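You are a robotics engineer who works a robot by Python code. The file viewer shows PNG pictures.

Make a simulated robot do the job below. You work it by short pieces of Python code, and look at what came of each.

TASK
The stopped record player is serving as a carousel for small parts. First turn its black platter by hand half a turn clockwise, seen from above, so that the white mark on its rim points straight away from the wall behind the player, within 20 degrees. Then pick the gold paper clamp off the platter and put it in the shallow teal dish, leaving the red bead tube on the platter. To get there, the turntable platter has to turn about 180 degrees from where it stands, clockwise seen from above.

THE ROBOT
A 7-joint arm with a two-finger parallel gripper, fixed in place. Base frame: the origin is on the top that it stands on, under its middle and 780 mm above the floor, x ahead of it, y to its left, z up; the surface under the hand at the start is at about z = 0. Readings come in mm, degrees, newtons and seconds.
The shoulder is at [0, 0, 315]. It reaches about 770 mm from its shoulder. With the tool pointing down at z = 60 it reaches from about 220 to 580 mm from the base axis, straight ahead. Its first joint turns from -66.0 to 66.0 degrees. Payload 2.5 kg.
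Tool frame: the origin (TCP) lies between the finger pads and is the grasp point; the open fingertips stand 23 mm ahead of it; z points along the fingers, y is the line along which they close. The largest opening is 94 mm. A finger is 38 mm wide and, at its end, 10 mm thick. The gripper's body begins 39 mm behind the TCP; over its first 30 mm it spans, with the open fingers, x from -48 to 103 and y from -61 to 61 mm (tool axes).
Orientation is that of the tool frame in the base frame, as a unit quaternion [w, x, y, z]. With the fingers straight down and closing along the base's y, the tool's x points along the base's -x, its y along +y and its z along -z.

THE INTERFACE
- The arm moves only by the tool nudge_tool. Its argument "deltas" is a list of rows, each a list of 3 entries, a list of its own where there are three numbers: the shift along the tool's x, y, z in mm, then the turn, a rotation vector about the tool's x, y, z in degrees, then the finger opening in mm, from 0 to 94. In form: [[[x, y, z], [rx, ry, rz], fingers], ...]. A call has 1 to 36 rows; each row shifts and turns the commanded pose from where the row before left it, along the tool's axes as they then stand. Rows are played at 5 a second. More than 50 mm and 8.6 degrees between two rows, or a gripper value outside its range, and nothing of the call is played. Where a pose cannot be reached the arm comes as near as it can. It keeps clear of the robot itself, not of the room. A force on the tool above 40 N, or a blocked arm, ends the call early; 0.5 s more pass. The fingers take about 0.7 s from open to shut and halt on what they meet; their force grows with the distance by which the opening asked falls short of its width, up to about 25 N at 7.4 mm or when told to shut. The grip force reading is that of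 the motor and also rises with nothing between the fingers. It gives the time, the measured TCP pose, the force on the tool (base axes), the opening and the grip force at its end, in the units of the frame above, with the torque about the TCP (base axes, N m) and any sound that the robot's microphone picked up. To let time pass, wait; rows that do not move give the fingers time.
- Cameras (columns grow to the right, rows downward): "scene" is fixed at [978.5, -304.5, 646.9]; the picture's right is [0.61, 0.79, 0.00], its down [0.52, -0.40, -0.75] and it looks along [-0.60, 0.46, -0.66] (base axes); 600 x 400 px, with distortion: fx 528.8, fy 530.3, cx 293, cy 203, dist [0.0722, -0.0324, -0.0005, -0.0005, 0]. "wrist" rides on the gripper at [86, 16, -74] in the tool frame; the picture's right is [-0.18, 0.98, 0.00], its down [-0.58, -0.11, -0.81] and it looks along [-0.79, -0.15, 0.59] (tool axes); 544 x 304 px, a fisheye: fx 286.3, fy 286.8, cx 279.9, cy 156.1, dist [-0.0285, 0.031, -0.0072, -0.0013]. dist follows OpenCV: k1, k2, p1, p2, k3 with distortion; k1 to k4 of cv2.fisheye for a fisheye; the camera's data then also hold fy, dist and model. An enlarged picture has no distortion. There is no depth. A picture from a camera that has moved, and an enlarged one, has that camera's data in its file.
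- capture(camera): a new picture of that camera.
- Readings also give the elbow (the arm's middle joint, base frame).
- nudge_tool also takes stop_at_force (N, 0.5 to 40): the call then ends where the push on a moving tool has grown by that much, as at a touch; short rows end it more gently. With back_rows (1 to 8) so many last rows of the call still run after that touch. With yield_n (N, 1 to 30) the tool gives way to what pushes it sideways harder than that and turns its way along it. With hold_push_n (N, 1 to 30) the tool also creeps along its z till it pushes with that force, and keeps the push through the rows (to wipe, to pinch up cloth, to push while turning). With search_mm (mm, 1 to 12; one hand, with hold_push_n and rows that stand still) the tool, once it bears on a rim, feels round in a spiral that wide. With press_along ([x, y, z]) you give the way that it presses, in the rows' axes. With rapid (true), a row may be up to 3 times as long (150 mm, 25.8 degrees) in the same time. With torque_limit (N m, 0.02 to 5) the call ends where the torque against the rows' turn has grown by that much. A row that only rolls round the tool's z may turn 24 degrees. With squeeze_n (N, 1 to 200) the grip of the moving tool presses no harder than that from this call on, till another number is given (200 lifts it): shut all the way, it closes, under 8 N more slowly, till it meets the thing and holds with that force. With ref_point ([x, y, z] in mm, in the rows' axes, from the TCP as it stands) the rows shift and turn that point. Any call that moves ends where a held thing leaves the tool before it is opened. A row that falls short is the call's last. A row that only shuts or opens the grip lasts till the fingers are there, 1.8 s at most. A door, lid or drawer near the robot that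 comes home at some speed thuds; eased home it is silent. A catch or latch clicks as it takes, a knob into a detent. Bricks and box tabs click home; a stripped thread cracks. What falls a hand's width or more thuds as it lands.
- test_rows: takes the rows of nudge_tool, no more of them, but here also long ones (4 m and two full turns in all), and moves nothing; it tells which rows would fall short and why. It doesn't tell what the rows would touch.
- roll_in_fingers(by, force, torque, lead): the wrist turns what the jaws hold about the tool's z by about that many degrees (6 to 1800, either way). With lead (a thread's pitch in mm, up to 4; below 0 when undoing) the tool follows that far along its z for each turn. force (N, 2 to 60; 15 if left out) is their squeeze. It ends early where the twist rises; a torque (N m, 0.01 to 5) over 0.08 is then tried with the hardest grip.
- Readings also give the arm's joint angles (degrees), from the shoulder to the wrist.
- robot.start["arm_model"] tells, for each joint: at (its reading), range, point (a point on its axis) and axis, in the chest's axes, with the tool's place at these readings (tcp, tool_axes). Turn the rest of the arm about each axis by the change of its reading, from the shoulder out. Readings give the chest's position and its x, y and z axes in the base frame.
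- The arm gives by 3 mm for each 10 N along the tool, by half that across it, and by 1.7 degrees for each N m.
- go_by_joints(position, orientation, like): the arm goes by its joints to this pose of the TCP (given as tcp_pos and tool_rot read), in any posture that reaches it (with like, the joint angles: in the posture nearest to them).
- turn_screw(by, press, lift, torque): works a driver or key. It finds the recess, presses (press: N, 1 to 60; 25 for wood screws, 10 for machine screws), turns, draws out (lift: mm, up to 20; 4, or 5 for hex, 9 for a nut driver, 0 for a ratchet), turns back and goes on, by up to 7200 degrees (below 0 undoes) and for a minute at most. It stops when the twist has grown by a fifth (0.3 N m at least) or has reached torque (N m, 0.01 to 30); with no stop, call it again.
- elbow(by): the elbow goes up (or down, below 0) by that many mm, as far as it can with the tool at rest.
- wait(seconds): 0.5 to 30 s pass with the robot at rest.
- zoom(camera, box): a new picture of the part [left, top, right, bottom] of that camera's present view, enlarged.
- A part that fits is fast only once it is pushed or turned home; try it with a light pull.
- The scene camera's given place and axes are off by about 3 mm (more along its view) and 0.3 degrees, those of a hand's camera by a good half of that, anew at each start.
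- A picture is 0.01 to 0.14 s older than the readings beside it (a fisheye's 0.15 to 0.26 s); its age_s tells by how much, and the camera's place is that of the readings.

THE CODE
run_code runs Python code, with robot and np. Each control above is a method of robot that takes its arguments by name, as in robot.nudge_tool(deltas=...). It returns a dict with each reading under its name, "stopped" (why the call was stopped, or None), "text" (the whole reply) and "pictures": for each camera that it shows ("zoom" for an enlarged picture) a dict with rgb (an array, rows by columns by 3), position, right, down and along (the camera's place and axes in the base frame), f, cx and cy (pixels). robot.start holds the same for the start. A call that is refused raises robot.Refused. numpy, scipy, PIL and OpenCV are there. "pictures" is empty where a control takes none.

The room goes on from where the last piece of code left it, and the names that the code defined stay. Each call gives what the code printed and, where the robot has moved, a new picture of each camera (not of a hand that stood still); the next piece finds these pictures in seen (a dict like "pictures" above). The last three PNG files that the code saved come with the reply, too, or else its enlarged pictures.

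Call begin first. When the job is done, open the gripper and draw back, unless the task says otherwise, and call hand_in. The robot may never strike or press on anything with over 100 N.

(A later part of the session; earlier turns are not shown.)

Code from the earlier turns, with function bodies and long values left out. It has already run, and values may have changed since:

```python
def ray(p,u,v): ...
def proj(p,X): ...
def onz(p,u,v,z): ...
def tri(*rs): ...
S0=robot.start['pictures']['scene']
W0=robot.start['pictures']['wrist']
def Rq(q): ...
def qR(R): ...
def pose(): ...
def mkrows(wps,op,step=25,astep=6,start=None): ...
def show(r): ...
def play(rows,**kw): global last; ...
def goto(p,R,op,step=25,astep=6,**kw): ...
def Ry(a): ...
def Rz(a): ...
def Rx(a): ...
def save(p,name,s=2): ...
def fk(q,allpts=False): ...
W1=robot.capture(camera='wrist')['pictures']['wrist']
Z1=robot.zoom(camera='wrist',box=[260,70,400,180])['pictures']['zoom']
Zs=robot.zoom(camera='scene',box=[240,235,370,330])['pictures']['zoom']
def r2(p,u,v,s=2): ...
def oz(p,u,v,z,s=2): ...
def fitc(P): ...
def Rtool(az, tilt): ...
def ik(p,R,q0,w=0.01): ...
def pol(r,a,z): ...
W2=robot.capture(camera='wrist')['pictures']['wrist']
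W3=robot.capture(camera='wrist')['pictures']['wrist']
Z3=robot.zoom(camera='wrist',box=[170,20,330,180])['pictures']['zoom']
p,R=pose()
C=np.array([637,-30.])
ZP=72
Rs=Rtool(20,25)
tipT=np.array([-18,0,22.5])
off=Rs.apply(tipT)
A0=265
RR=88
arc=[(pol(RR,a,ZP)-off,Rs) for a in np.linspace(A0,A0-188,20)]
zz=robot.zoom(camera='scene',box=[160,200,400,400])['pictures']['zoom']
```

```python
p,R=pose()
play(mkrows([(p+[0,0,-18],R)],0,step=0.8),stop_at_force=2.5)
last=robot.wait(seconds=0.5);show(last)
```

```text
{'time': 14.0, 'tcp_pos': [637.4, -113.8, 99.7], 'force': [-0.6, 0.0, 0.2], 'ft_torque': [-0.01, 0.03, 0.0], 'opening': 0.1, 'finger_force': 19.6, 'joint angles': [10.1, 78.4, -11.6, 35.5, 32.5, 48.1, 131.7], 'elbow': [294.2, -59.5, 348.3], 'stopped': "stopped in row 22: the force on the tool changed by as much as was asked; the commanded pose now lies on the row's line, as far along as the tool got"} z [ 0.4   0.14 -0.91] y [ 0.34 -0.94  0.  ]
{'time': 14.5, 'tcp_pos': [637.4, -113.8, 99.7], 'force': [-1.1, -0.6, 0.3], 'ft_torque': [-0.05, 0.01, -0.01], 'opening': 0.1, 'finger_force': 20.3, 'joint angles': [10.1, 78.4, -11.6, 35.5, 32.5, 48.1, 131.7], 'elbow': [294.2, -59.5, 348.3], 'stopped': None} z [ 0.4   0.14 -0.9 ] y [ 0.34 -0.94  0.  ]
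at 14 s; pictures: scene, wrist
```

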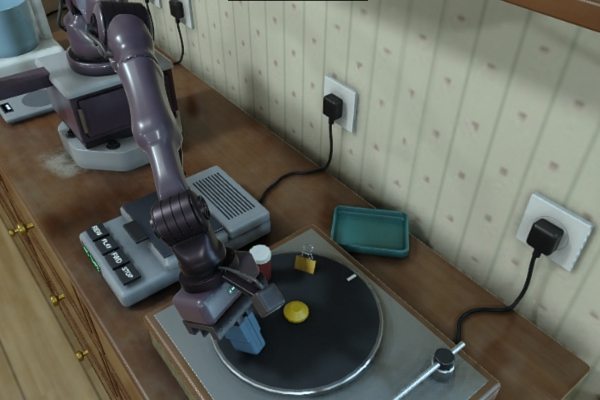

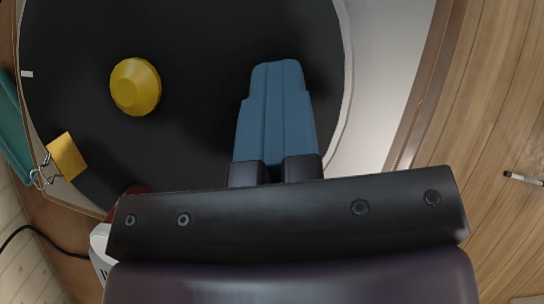

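```python
def tipang():
    p,R=pose(); t=p+R.apply(tipT); d=t[:2]-C; return np.linalg.norm(d),np.degrees(np.arctan2(d[1],d[0]))%360,t[2]
def drag(da,n,push=4):
    global last
    p,R=pose(); r,a,z=tipang()
    w=np.minimum(1,np.minimum(np.arange(1,n+1),np.arange(n,0,-1))/3.); s=np.cumsum(w)/w.sum()
    wps=[(p+pol(r,a-da*k,0)-pol(r,a,0),R) for k in s]
    rows=[[[0,0,0],[0,0,0],0]]*3+mkrows(wps,0,step=50)+[[[0,0,0],[0,0,0],0]]*2
    assert len(rows)<=36
    last=robot.nudge_tool(deltas=rows,hold_push_n=push,press_along=[float(x) for x in R.inv().apply([0,0,-1])]); show(last); print(tipang())
print(tipang())
drag(30,14)
zz=robot.zoom(camera='scene',box=[160,200,400,400])['pictures']['zoom']; save(zz,'c.png')
```

```text
(np.float64(86.35380881216332), np.float64(266.09179115779153), np.float64(71.6785242367898))
{'time': 18.4, 'tcp_pos': [595.3, -99.0, 100.7], 'force': [-0.5, -0.4, 4.8], 'ft_torque': [-0.02, 0.04, 0.0], 'opening': 0.1, 'finger_force': 19.2, 'joint angles': [9.3, 65.7, -7.7, 61.5, 35.1, 35.6, 123.3], 'elbow': [280.0, -46.4, 414.3], 'stopped': None} z [ 0.4   0.14 -0.9 ] y [ 0.34 -0.94  0.  ]
(np.float64(85.91170473779681), np.float64(236.08104962166038), np.float64(72.66333956810067))
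at 18 s; pictures: scene, wrist, c.png
```

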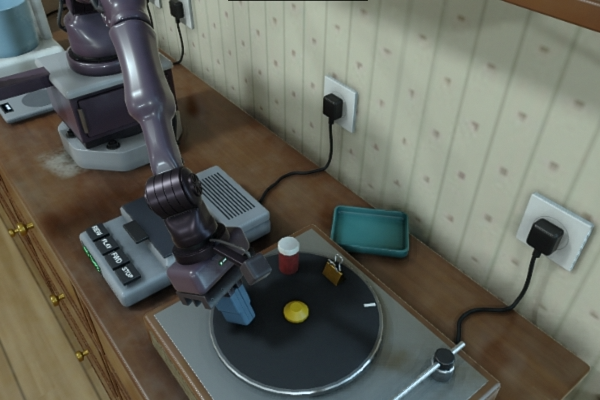

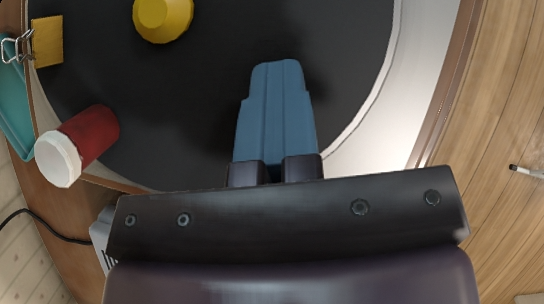

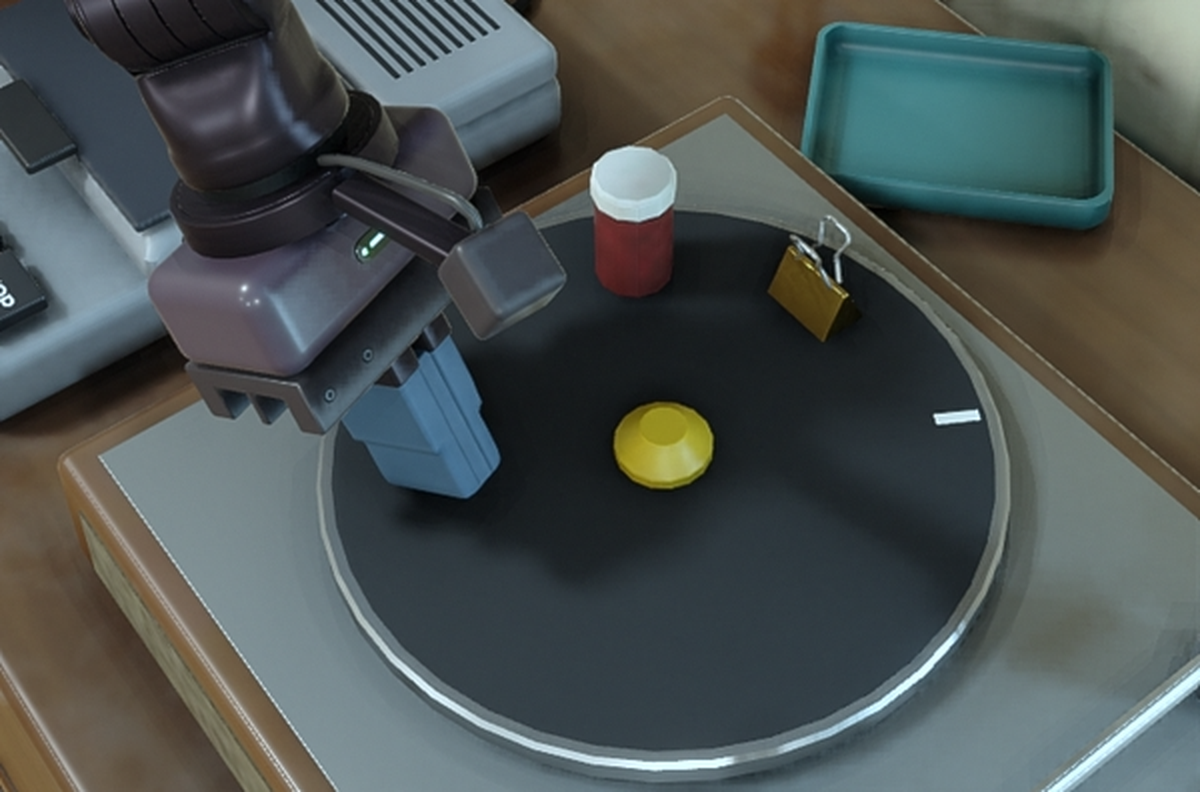

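```python
Cs=np.array(fitc([oz(S0,u,v,ZP) for u,v in [(426,640),(759,640),(593,778),(600,505),(470,740),(720,735)]])[0])
def markang(p,u,v,c=None):
    X=oz(p,u,v,ZP); d=X[:2]-(Cs if c is None else c); return round(float(np.degrees(np.arctan2(d[1],d[0]))),1),round(float(np.linalg.norm(d)),1)
print(markang(Zs,989,353),markang(zz,956,417))
drag(65,28)
zz=robot.zoom(camera='scene',box=[160,200,400,400])['pictures']['zoom']; save(zz,'c.png')
```

```text
(90.5, 100.7) (60.1, 100.3)
{'time': 25.2, 'tcp_pos': [557.7, -14.2, 101.5], 'force': [0.5, 0.2, 4.6], 'ft_torque': [0.01, 0.02, 0.03], 'opening': 0.1, 'finger_force': 20.2, 'joint angles': [0.7, 56.9, -5.9, 80.4, 38.0, 23.8, 124.7], 'elbow': [266.2, -7.7, 456.2], 'stopped': None} z [ 0.4   0.14 -0.9 ] y [ 0.34 -0.94  0.  ]
(np.float64(86.61055519300677), np.float64(171.01116650848942), np.float64(73.4628164913176))
at 25 s; pictures: scene, wrist, c.png
```

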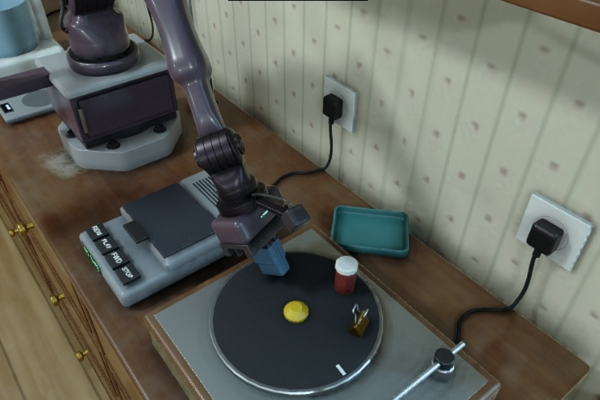

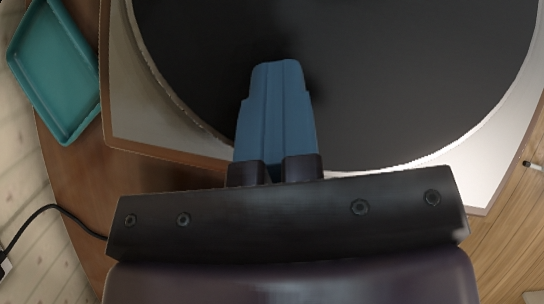

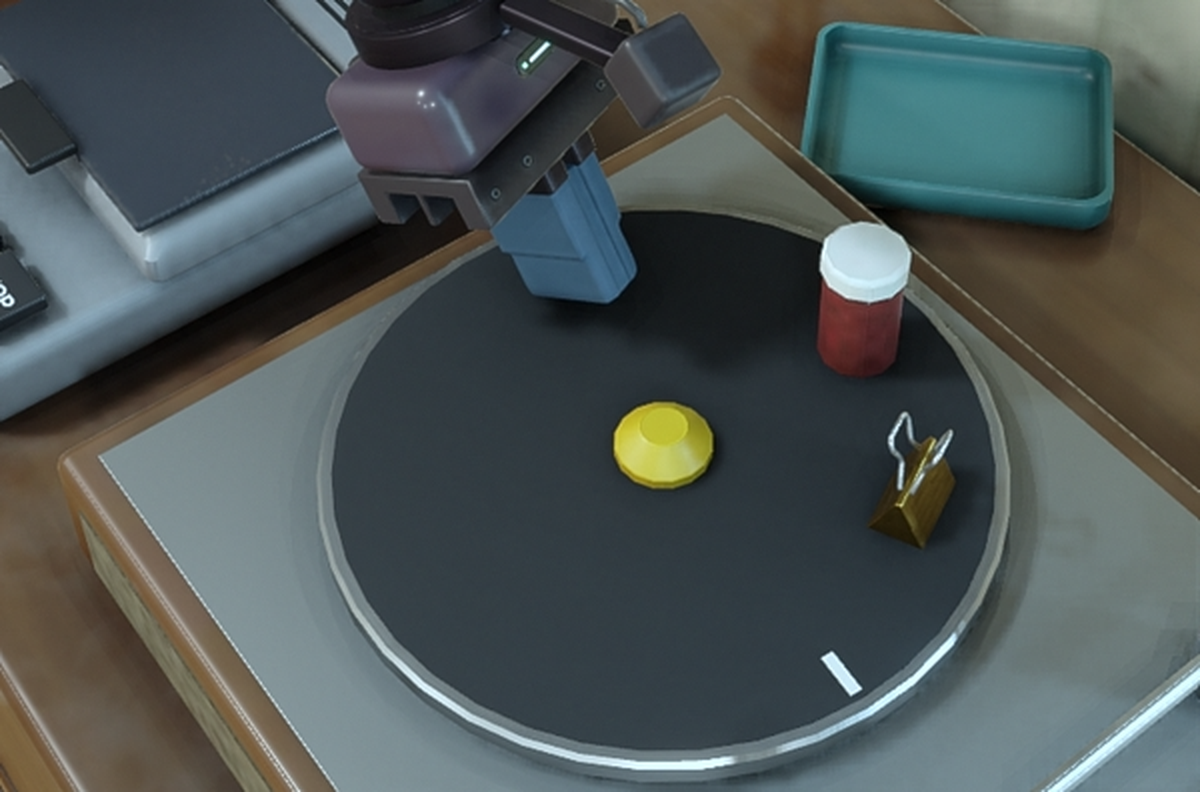

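```python
print(markang(zz,841,673))
drag(65,28)
zz=robot.zoom(camera='scene',box=[160,200,400,400])['pictures']['zoom']; save(zz,'c.png')
```

```text
(-4.9, 99.9)
{'time': 32.0, 'tcp_pos': [618.4, 55.4, 101.4], 'force': [-0.8, 0.8, 4.0], 'ft_torque': [-0.04, 0.05, -0.04], 'opening': 0.1, 'finger_force': 19.6, 'joint angles': [-10.6, 68.7, -15.6, 56.7, 35.5, 34.9, 142.3], 'elbow': [285.6, 48.8, 397.9], 'stopped': None} z [ 0.4   0.15 -0.9 ] y [ 0.34 -0.94 -0.  ]
(np.float64(86.79837971714228), np.float64(106.6725446354311), np.float64(73.3739027069863))
at 32 s; pictures: scene, wrist, c.png
```

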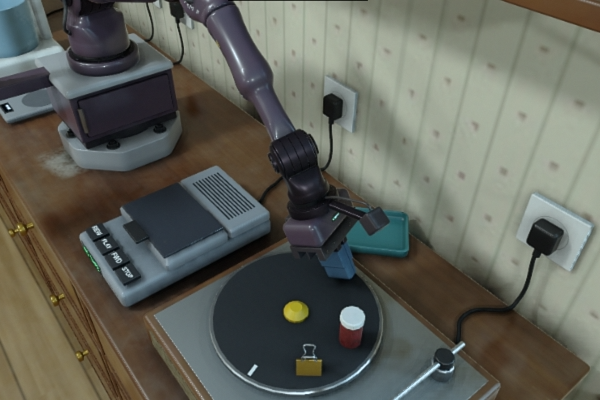

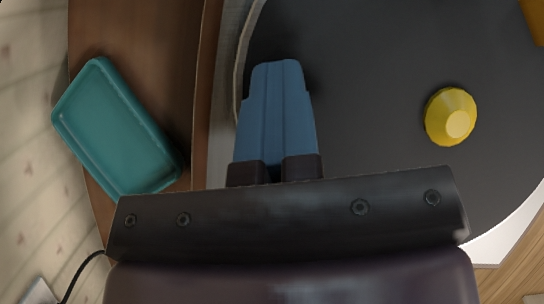

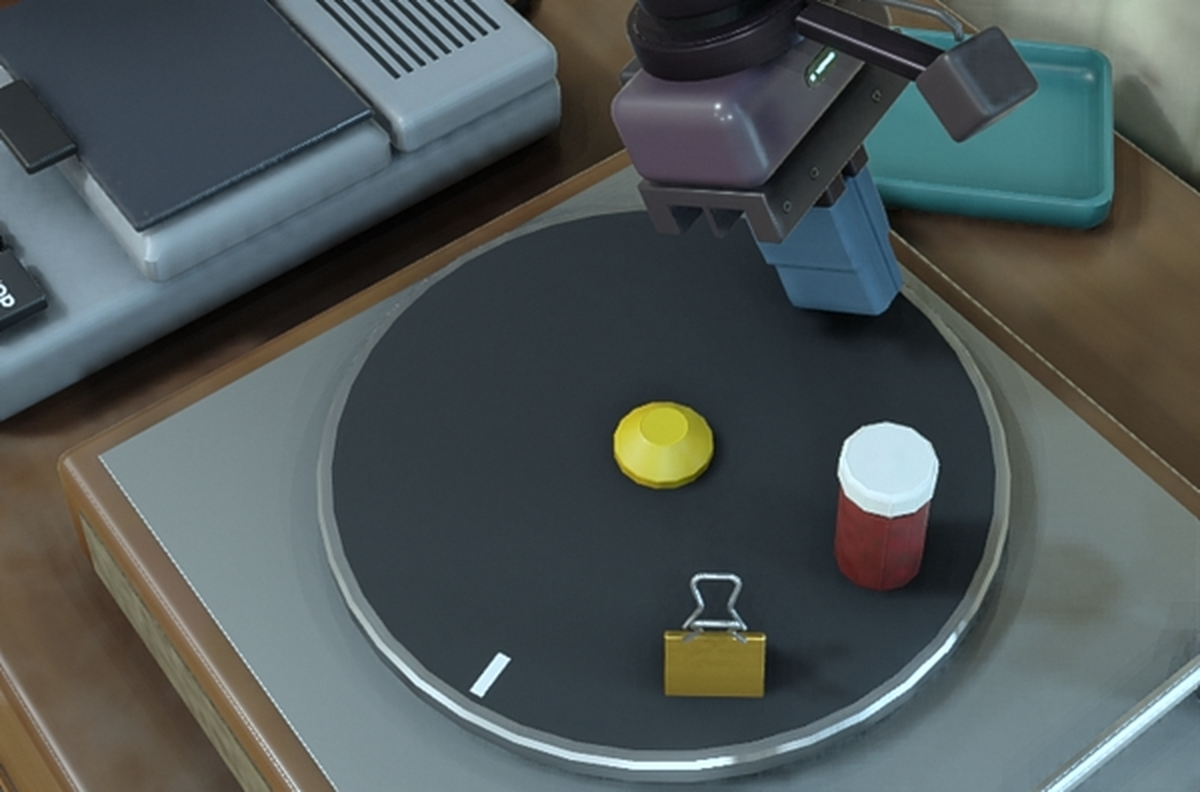

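```python
m=markang(zz,490,674);print(m)
drag(m[0]+98,16)
last=robot.wait(seconds=0.7)
p,R=pose()
play(mkrows([(p+[0,0,6],R)],0,step=1)+mkrows([(p+[0,0,100],R)],0,step=15,start=(p+[0,0,6],R)))
zz=robot.zoom(camera='scene',box=[160,200,400,400])['pictures']['zoom']; save(zz,'c.png')
```

```text
(-69.7, 99.8)
{'time': 36.4, 'tcp_pos': [660.9, 56.6, 100.8], 'force': [-0.5, 0.0, 3.1], 'ft_torque': [-0.04, 0.01, 0.0], 'opening': 0.1, 'finger_force': 19.6, 'joint angles': [-7.8, 82.9, -20.0, 27.2, 32.9, 48.6, 152.3], 'elbow': [300.3, 31.6, 328.0], 'stopped': None} z [ 0.4   0.14 -0.9 ] y [ 0.34 -0.94  0.  ]
(np.float64(86.11708280812034), np.float64(78.2032263632204), np.float64(72.7761627435735))
{'time': 40.2, 'tcp_pos': [661.2, 57.9, 199.2], 'force': [-0.5, -0.2, -1.1], 'ft_torque': [-0.02, 0.0, -0.01], 'opening': 0.1, 'finger_force': 19.9, 'joint angles': [-8.4, 72.6, -21.2, 29.2, 31.3, 56.9, 154.1], 'elbow': [292.4, 34.4, 379.3], 'stopped': None} z [ 0.4   0.15 -0.9 ] y [ 0.34 -0.94 -0.  ]
at 40 s; pictures: scene, wrist, c.png
```

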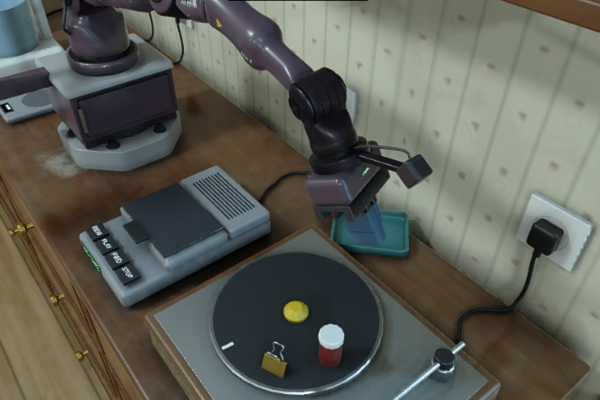

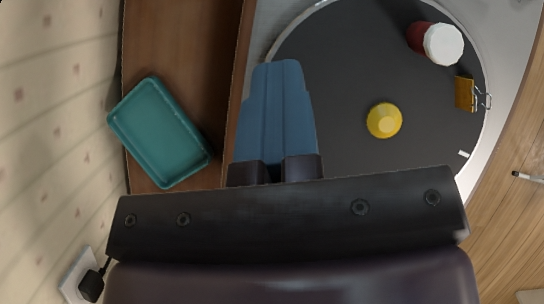

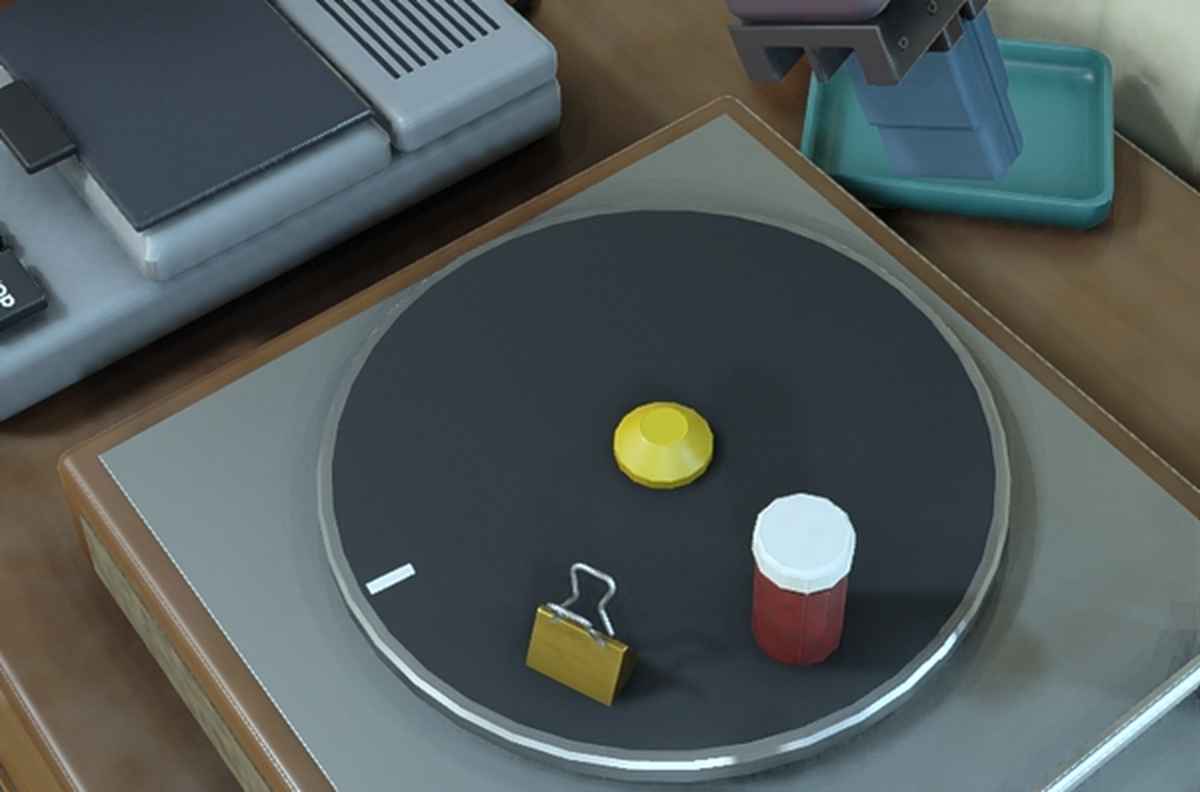

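```python
print(markang(zz,390,579)); Zs2=zz
W4=robot.capture(camera='wrist')['pictures']['wrist']; save(W4,'a.png')
Z4=robot.zoom(camera='wrist',box=[420,40,520,140])['pictures']['zoom']; save(Z4,'b.png')
a=oz(Zs2,527,665,ZP);b=oz(Zs2,611,705,ZP);c=oz(Zs2,638,659,ZP);print(a,b,c,np.degrees(np.arctan2(*(b-a)[1::-1])),(a+c)/2)
Rg=Rtool(22,48)
goto([675,-103,185],Rg,50,step=20,astep=4)
W5=robot.capture(camera='wrist')['pictures']['wrist']
Z5=robot.zoom(camera='wrist',box=[200,10,360,170])['pictures']['zoom']; save(Z5,'c.png')
```

```text
(-97.2, 100.5)
[ 671.62 -117.05   72.  ] [ 698.12 -104.77   72.  ] [690.63 -88.88  72.  ] 24.865258935171816 [ 681.13 -102.97   72.  ]
{'time': 42.3, 'tcp_pos': [675.0, -104.5, 185.2], 'force': [-0.2, 1.0, 0.8], 'ft_torque': [0.01, 0.0, 0.0], 'opening': 50.6, 'finger_force': 0.1, 'joint angles': [15.7, 70.1, 1.2, 42.7, 47.3, 36.4, 110.8], 'elbow': [278.0, -76.9, 391.9], 'stopped': None} z [ 0.68  0.28 -0.67] y [ 0.38 -0.93 -0.  ]
at 42 s; pictures: scene, wrist, a.png, b.png, c.png
```

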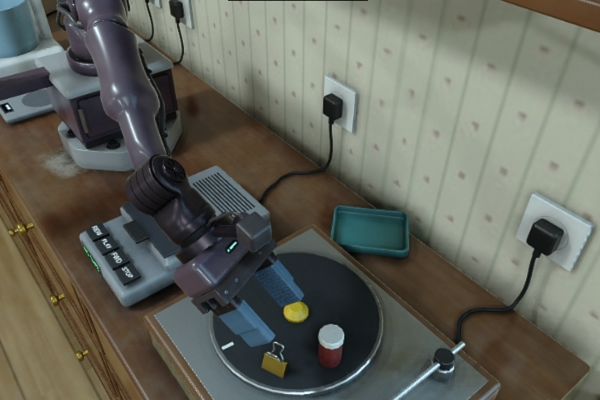

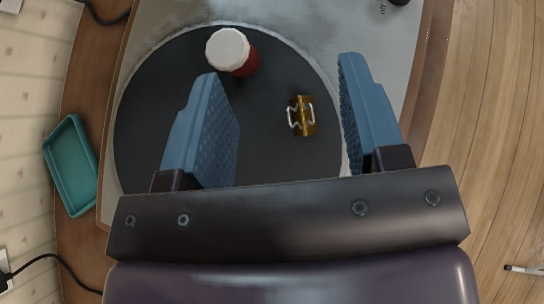

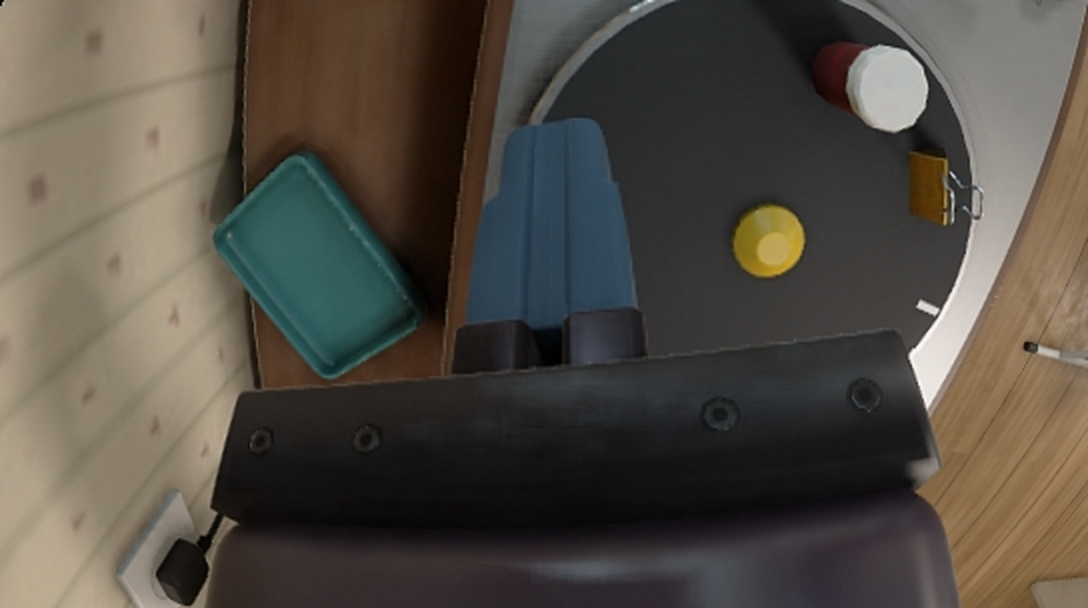

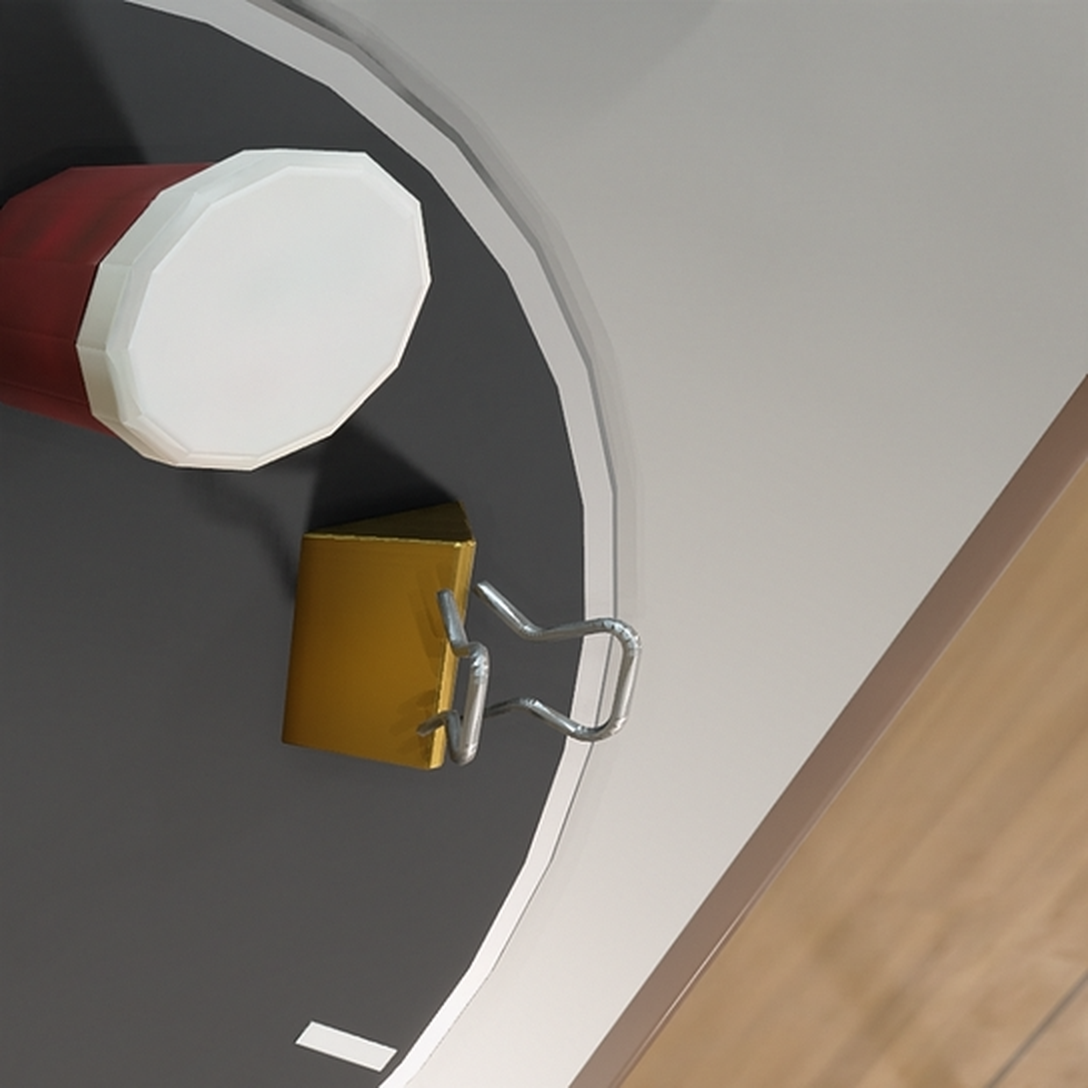

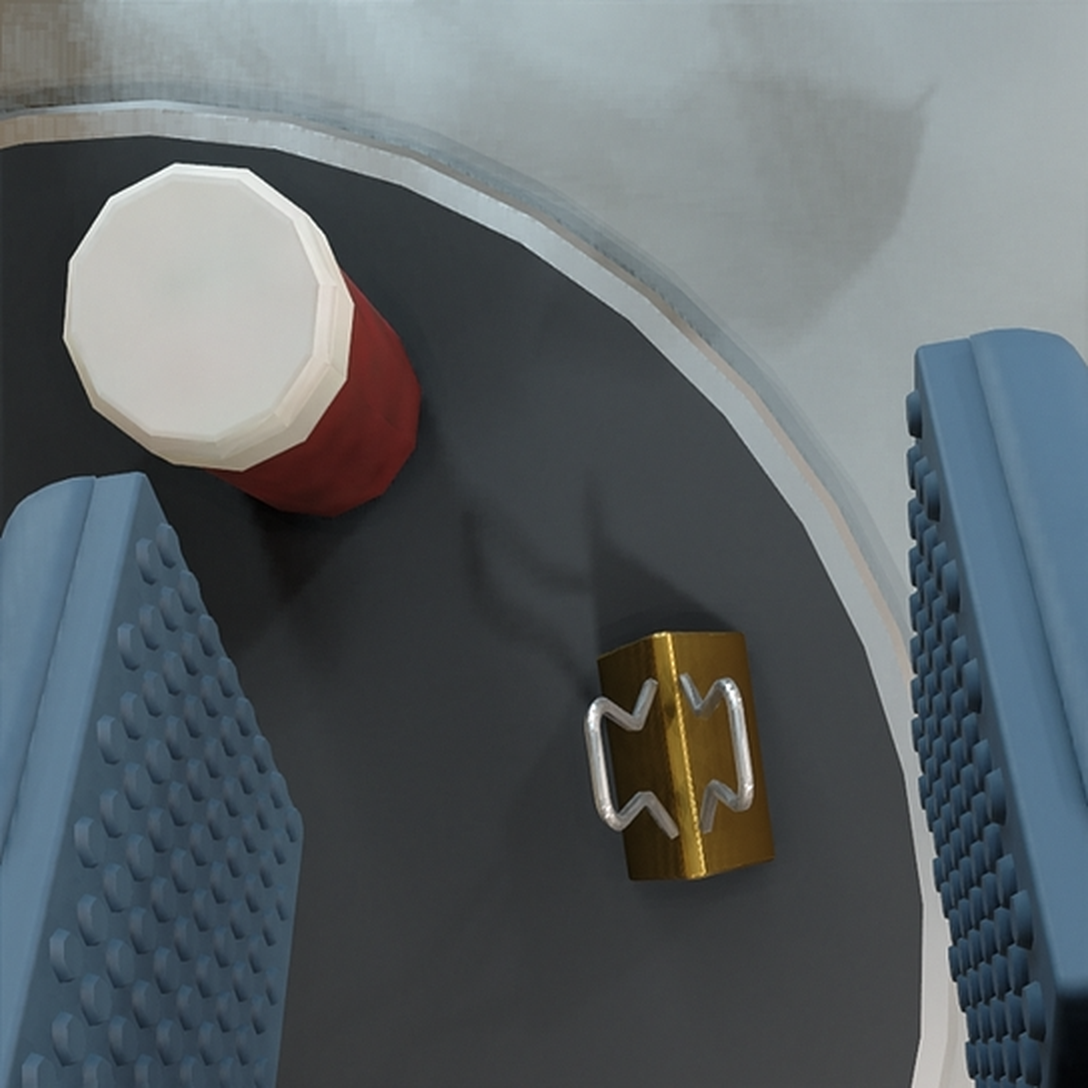

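```python
for k,(a,b) in dict(farL=((303,534),(598,659)),nearL=((283,742),(630,879)),farR=((460,503),(744,633)),topfar=((470,543),(663,633)),topnear=((436,768),(694,879)),tube=((278,310),(192,300)),hL=((473,705),(600,765)),hR=((625,680),(741,743))).items(): print(k,tri(r2(Z4,*a),r2(Z5,*b)))
cs=np.array([oz(Z5,u,v,ZP) for u,v in[(598,659),(744,633),(775,860),(630,879)]]);print(cs,cs.mean(0))
d=(cs[0]+cs[1]-cs[2]-cs[3])/2;print(np.degrees(np.arctan2(d[1],d[0])),np.linalg.norm(d))
dc=np.array([oz(W4,u,v,15) for u,v in[(213,238),(303,152),(425,318),(330,380)]]);print(dc,dc.mean(0))
print('counter edge',oz(W4,245,50,0),oz(W4,243,170,0),oz(W4,260,380,0))
print('socket',tri(r2(W4,178,490),r2(W3,106,448),r2(W2,102,294)),tri(r2(W4,117,573),r2(W3,35,500),r2(W2,27,357)))
print('wallspot',tri(r2(W4,38,188),r2(W3,19,149)),tri(r2(W4,153,137),r2(W3,117,133)))
```

```text
farL (array([694.67, -88.61,  64.45]), [1.7, 1.7])
nearL (array([ 666.98, -100.65,   64.64]), [1.8, 1.8])
farR (array([ 702.59, -106.72,   64.43]), [2.0, 2.0])
topfar (array([698.81, -97.9 ,  82.71]), [1.7, 1.7])
topnear (array([ 670.65, -109.82,   82.72]), [1.5, 1.5])
tube (array([717.89, -43.12, 116.3 ]), [1.5, 1.5])
hL (array([681.75, -96.47, 100.04]), [1.2, 1.2])
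hR (array([ 688.18, -111.5 ,  100.48]), [1.4, 1.4])
[[ 695.99  -89.81   72.  ]
 [ 703.9  -107.38   72.  ]
 [ 676.7  -119.22   72.  ]
 [ 669.26 -101.47   72.  ]] [ 686.46 -104.47   72.  ]
23.55749297695844 29.417472274902646
[[552.58 285.69  15.  ]
 [618.27 214.38  15.  ]
 [526.22 131.78  15.  ]
 [460.61 198.55  15.  ]] [539.42 207.6   15.  ]
counter edge [673.84 267.94   0.  ] [596.81 268.06   0.  ] [429.61 269.14   0.  ]
socket (array([406.36, 282.77, 108.6 ]), [2.0, 4.0, 2.4]) (array([398.56, 293.08, 183.43]), [0.6, 1.5, 0.9])
wallspot (array([630.73, 293.95, 144.43]), [0.6, 0.6]) (array([630.41, 295.52,  56.28]), [0.3, 0.3])
at 42 s; pictures: none, as the robot has not moved
```

```python
Rg=Rtool(23.5,48); u=np.array([np.cos(np.radians(23.5)),np.sin(np.radians(23.5)),0]); v=np.array([-u[1],u[0],0])
G=np.array([686,-103.5,103.5])-4*u
print(G,np.linalg.norm(G-171*Rg.apply([0,0,1])-[0,0,315]))
print(robot.test_rows(deltas=mkrows([(G+[0,0,25],Rg),(G,Rg)],44))['text'])
goto(G+[0,0,24],Rg,44,step=8)
Z6=robot.zoom(camera='wrist',box=[200,10,380,190])['pictures']['zoom']; save(Z6,'a.png')
zz=robot.zoom(camera='scene',box=[210,290,360,390])['pictures']['zoom']; save(zz,'c.png')
p,R=pose()
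for s in(1,-1): print(proj(Z6,[p+R.apply([19,s*22,23]),p+R.apply([-19,s*22,23])])*2)
```

```text
[ 682.33 -105.09  103.5 ] 594.81956035668
every row is in reach
{'time': 44.2, 'tcp_pos': [682.0, -105.3, 128.7], 'force': [0.9, -0.2, -0.5], 'ft_torque': [0.05, 0.01, -0.02], 'opening': 43.6, 'finger_force': 0.1, 'joint angles': [15.8, 80.5, 2.1, 33.0, 47.5, 36.2, 108.7], 'elbow': [291.5, -83.1, 338.1], 'stopped': None} z [ 0.68  0.29 -0.67] y [ 0.4  -0.92  0.  ]
[[744.32 351.14]
 [762.71 703.81]]
[[173.6  444.76]
 [308.02 762.64]]
at 44 s; pictures: scene, wrist, a.png, c.png
```

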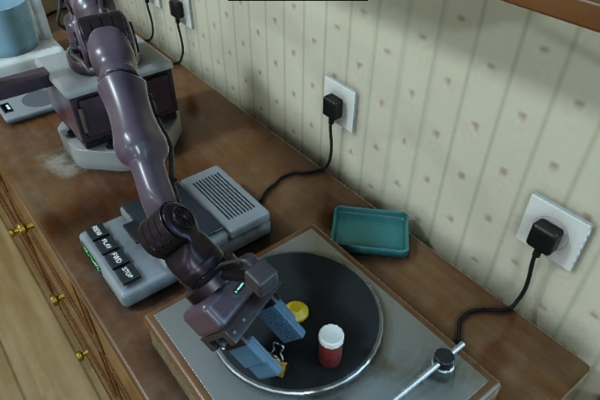

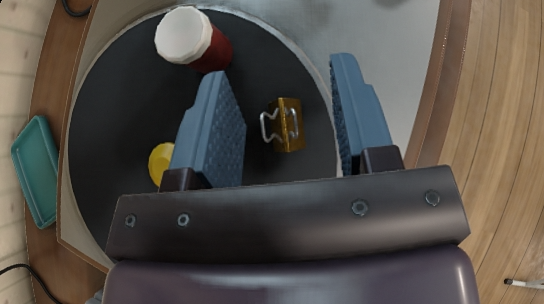

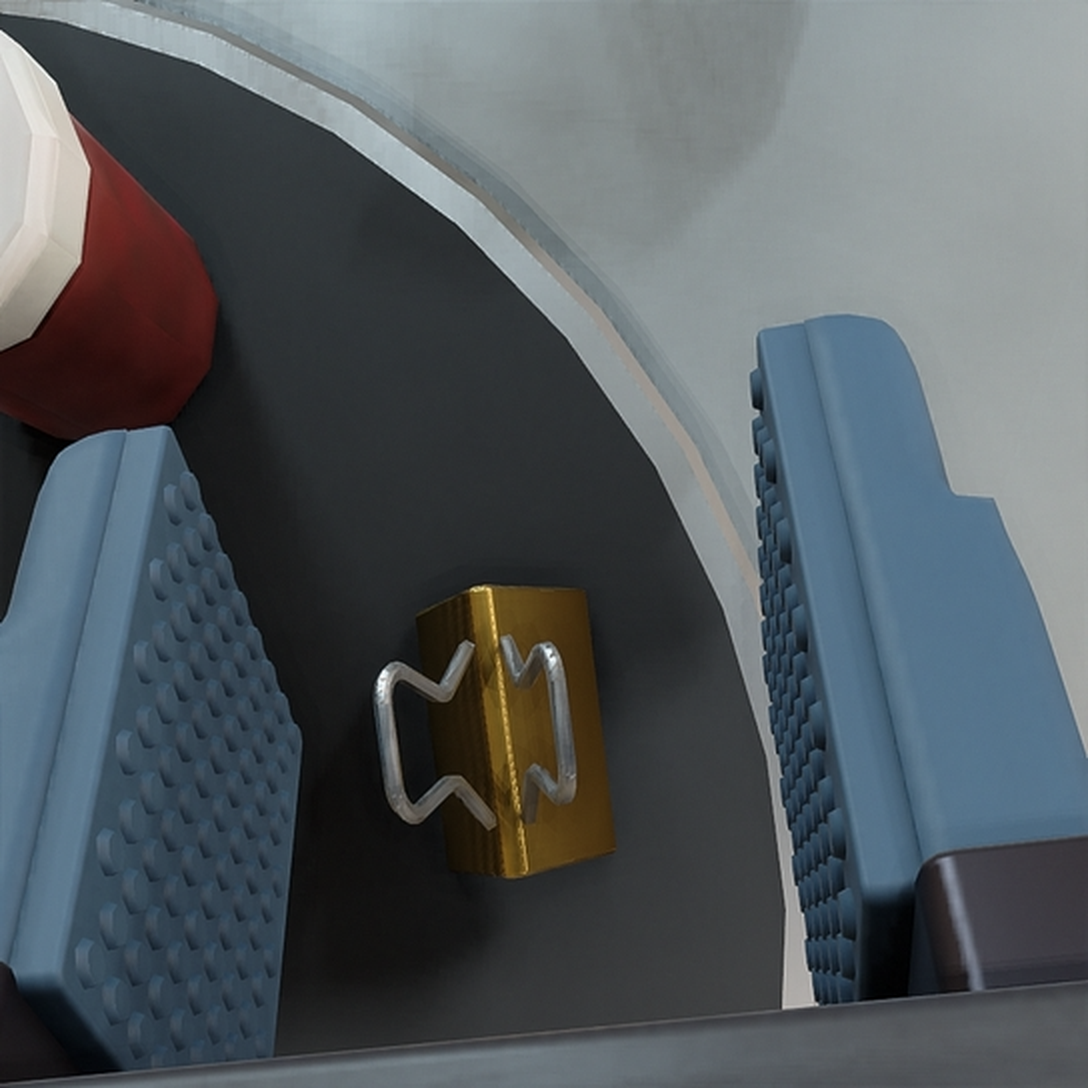

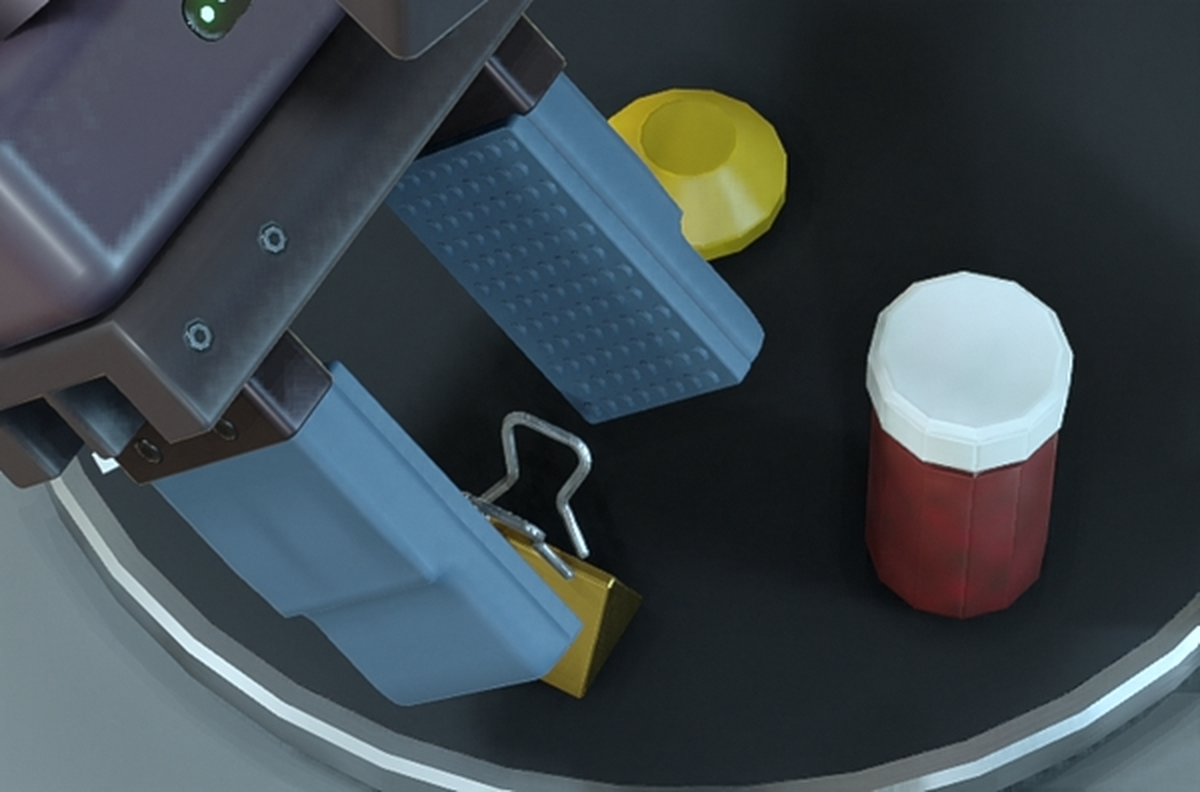

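```python
cs=np.array([oz(Z6,a,b,ZP) for a,b in[(416,616),(585,589),(616,852),(450,870)]]);m=cs.mean(0);print(m,(m-p)@u,(m-p)@v)
hs=np.array([oz(Z6,a,b,ZP+36) for a,b in[(388,742),(562,722)]]);print(hs,(hs.mean(0)-p)@u,(hs.mean(0)-p)@v,np.linalg.norm(hs[0]-hs[1]))
ts=np.array([oz(Z6,a,b,ZP+18) for a,b in[(481,587),(515,877)]]);print(ts,(ts.mean(0)-p)@u,(ts.mean(0)-p)@v,np.degrees(np.arctan2(*(ts[0]-ts[1])[1::-1])))
for nm,a,b in [('Lup',(165,428),(741,383)),('Llow',(302,738),(592,423)),('Rup',(760,333),(581,627)),('hL',(388,742),(551,429)),('topfar',(481,587),(612,580))]:
    X,e=tri(r2(Z6,*a),r2(zz,*b));print(nm,X,(X-p)@u,(X-p)@v,X[2]-p[2],e)
```

```text
[684.82 -99.6   72.  ] 4.857577595861249 4.108169558671492
[[ 682.    -92.22  108.  ]
 [ 688.1  -106.94  108.  ]] 5.077404685365517 4.028500654424771 15.941077746680335
[[ 698.52  -93.9    90.  ]
 [ 671.22 -105.42   90.  ]] 4.880231070540134 4.028404936425995 22.879454461747716
Lup [701.08 -75.93 131.78] 29.207809590955048 19.325425408933484 3.082172382383135 [1.8, 1.8]
Llow [679.23 -85.85 104.88] 5.217376399491608 18.945705995198907 -23.820704532311083 [2.2, 2.2]
Rup [ 718.24 -116.43  129.1 ] 28.795361067732003 -24.656607572922162 0.40350137958694177 [2.2, 2.2]
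hL [681.64 -95.22 114.09] 3.6916077833705723 9.389659761640257 -14.613513060723577 [2.0, 2.0]
topfar [697.56 -96.42  95.43] 17.809549104014156 1.9363451095188455 -33.2674611454711 [1.8, 1.8]
at 44 s; pictures: none, as the robot has not moved
```

```python
p,R=pose()
goto(p+4.2*v-1.3*u+[0,0,-16],R,40,step=4,stop_at_force=3)
last=robot.wait(seconds=0.5)
Z6=robot.zoom(camera='wrist',box=[200,10,380,190])['pictures']['zoom']; save(Z6,'a.png')
zz=robot.zoom(camera='scene',box=[210,290,360,390])['pictures']['zoom']; save(zz,'c.png')
```

```text
{'time': 45.6, 'tcp_pos': [680.6, -102.0, 110.6], 'force': [-0.8, -0.2, -0.2], 'ft_torque': [-0.01, 0.01, -0.03], 'opening': 40.5, 'finger_force': 0.1, 'joint angles': [16.2, 81.7, 3.9, 34.1, 48.5, 34.2, 105.9], 'elbow': [290.3, -82.5, 331.4], 'stopped': None} z [ 0.69  0.29 -0.67] y [ 0.39 -0.92  0.  ]
at 46 s; pictures: scene, wrist, a.png, c.png
```

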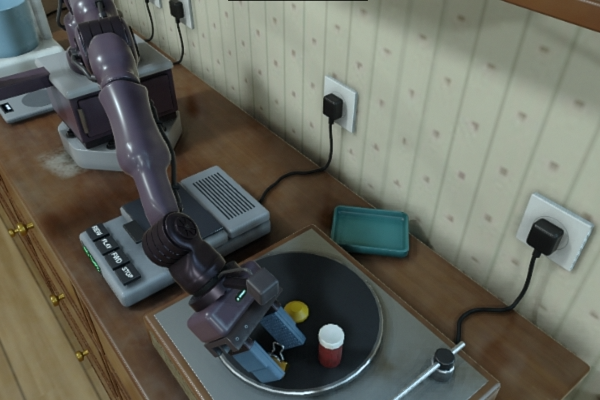

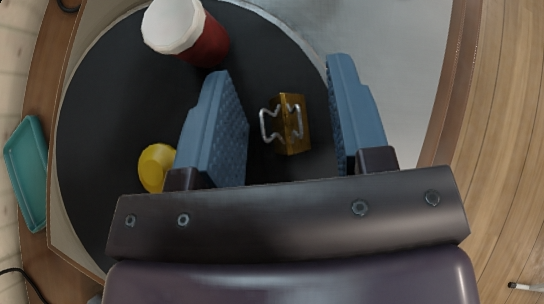

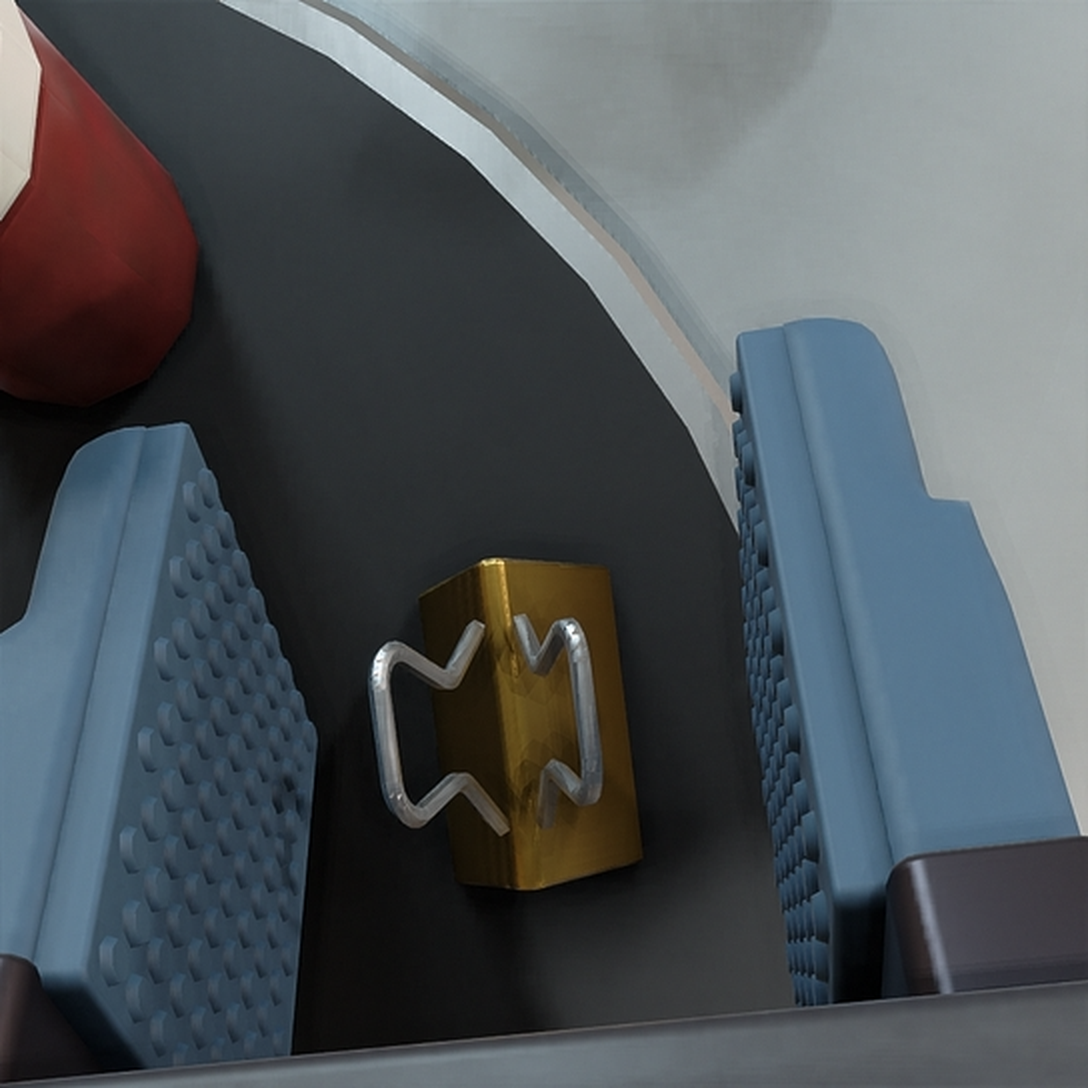

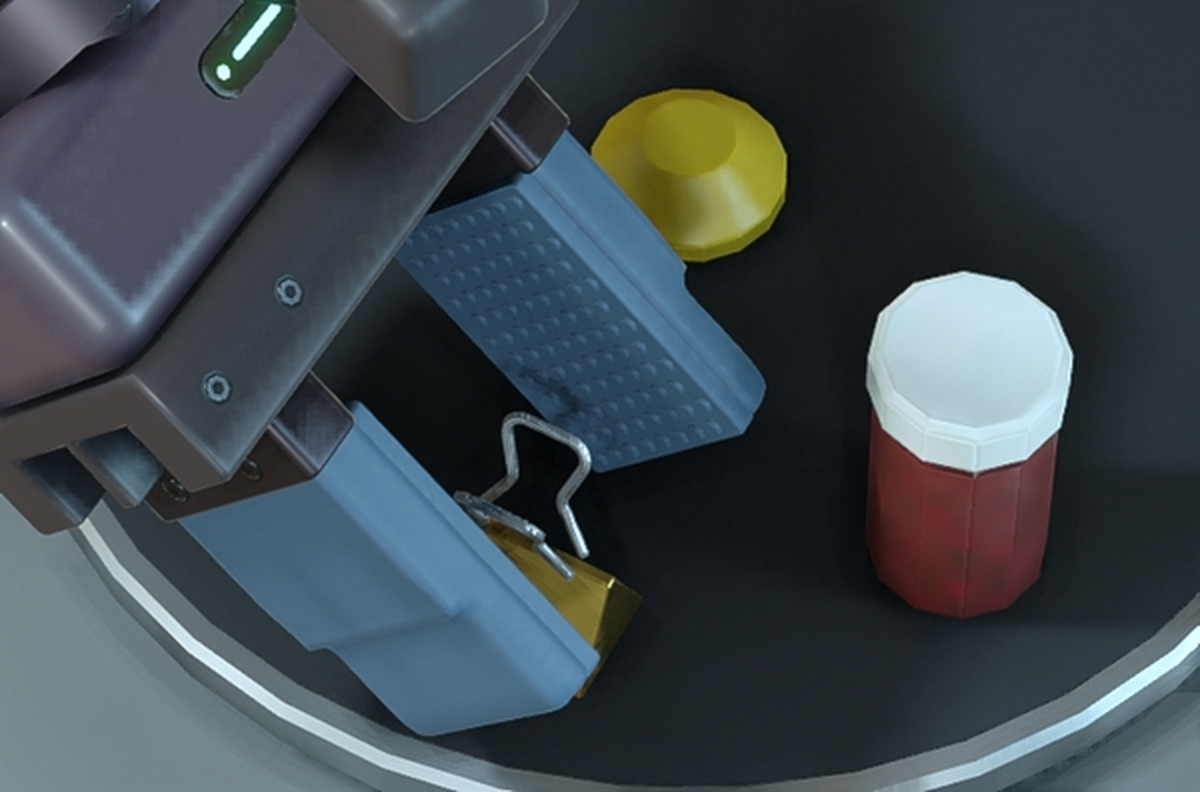

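```python
p,R=pose()
cs=np.array([oz(Z6,a,b,ZP) for a,b in[(419,596),(609,567),(643,860),(457,882)]]);m=cs.mean(0);print(m,(m-p)@u,(m-p)@v)
dv=float(np.clip((m-p)@v,-3,3))
play(mkrows([(p+dv*v+[0,0,-4],R),(p+dv*v+[0,0,-14],R)],40,step=0.7),stop_at_force=2)
last=robot.wait(seconds=0.5);show(last)
Z6=robot.zoom(camera='wrist',box=[200,10,380,190])['pictures']['zoom']; save(Z6,'a.png')
zz=robot.zoom(camera='scene',box=[210,290,360,390])['pictures']['zoom']; save(zz,'c.png')
```

```text
[684.92 -98.29  72.  ] 5.450052348117089 1.457765731886879
{'time': 50.4, 'tcp_pos': [679.6, -100.0, 101.3], 'force': [-0.3, 0.3, -1.2], 'ft_torque': [-0.02, -0.02, -0.02], 'opening': 40.5, 'finger_force': 0.0, 'joint angles': [16.1, 83.2, 4.1, 33.1, 48.6, 33.9, 105.5], 'elbow': [288.0, -80.0, 321.5], 'stopped': "stopped in row 19: the force on the tool changed by as much as was asked; the commanded pose now lies on the row's line, as far along as the tool got"} z [ 0.69  0.29 -0.67] y [ 0.39 -0.92  0.  ]
{'time': 50.9, 'tcp_pos': [679.7, -100.2, 101.6], 'force': [0.2, -0.4, 0.0], 'ft_torque': [0.03, 0.02, 0.02], 'opening': 40.5, 'finger_force': 0.0, 'joint angles': [16.2, 82.9, 4.3, 33.8, 48.8, 33.5, 105.1], 'elbow': [290.6, -84.1, 327.4], 'stopped': None} z [ 0.69  0.29 -0.67] y [ 0.39 -0.92  0.  ]
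at 51 s; pictures: scene, wrist, a.png, c.png
```

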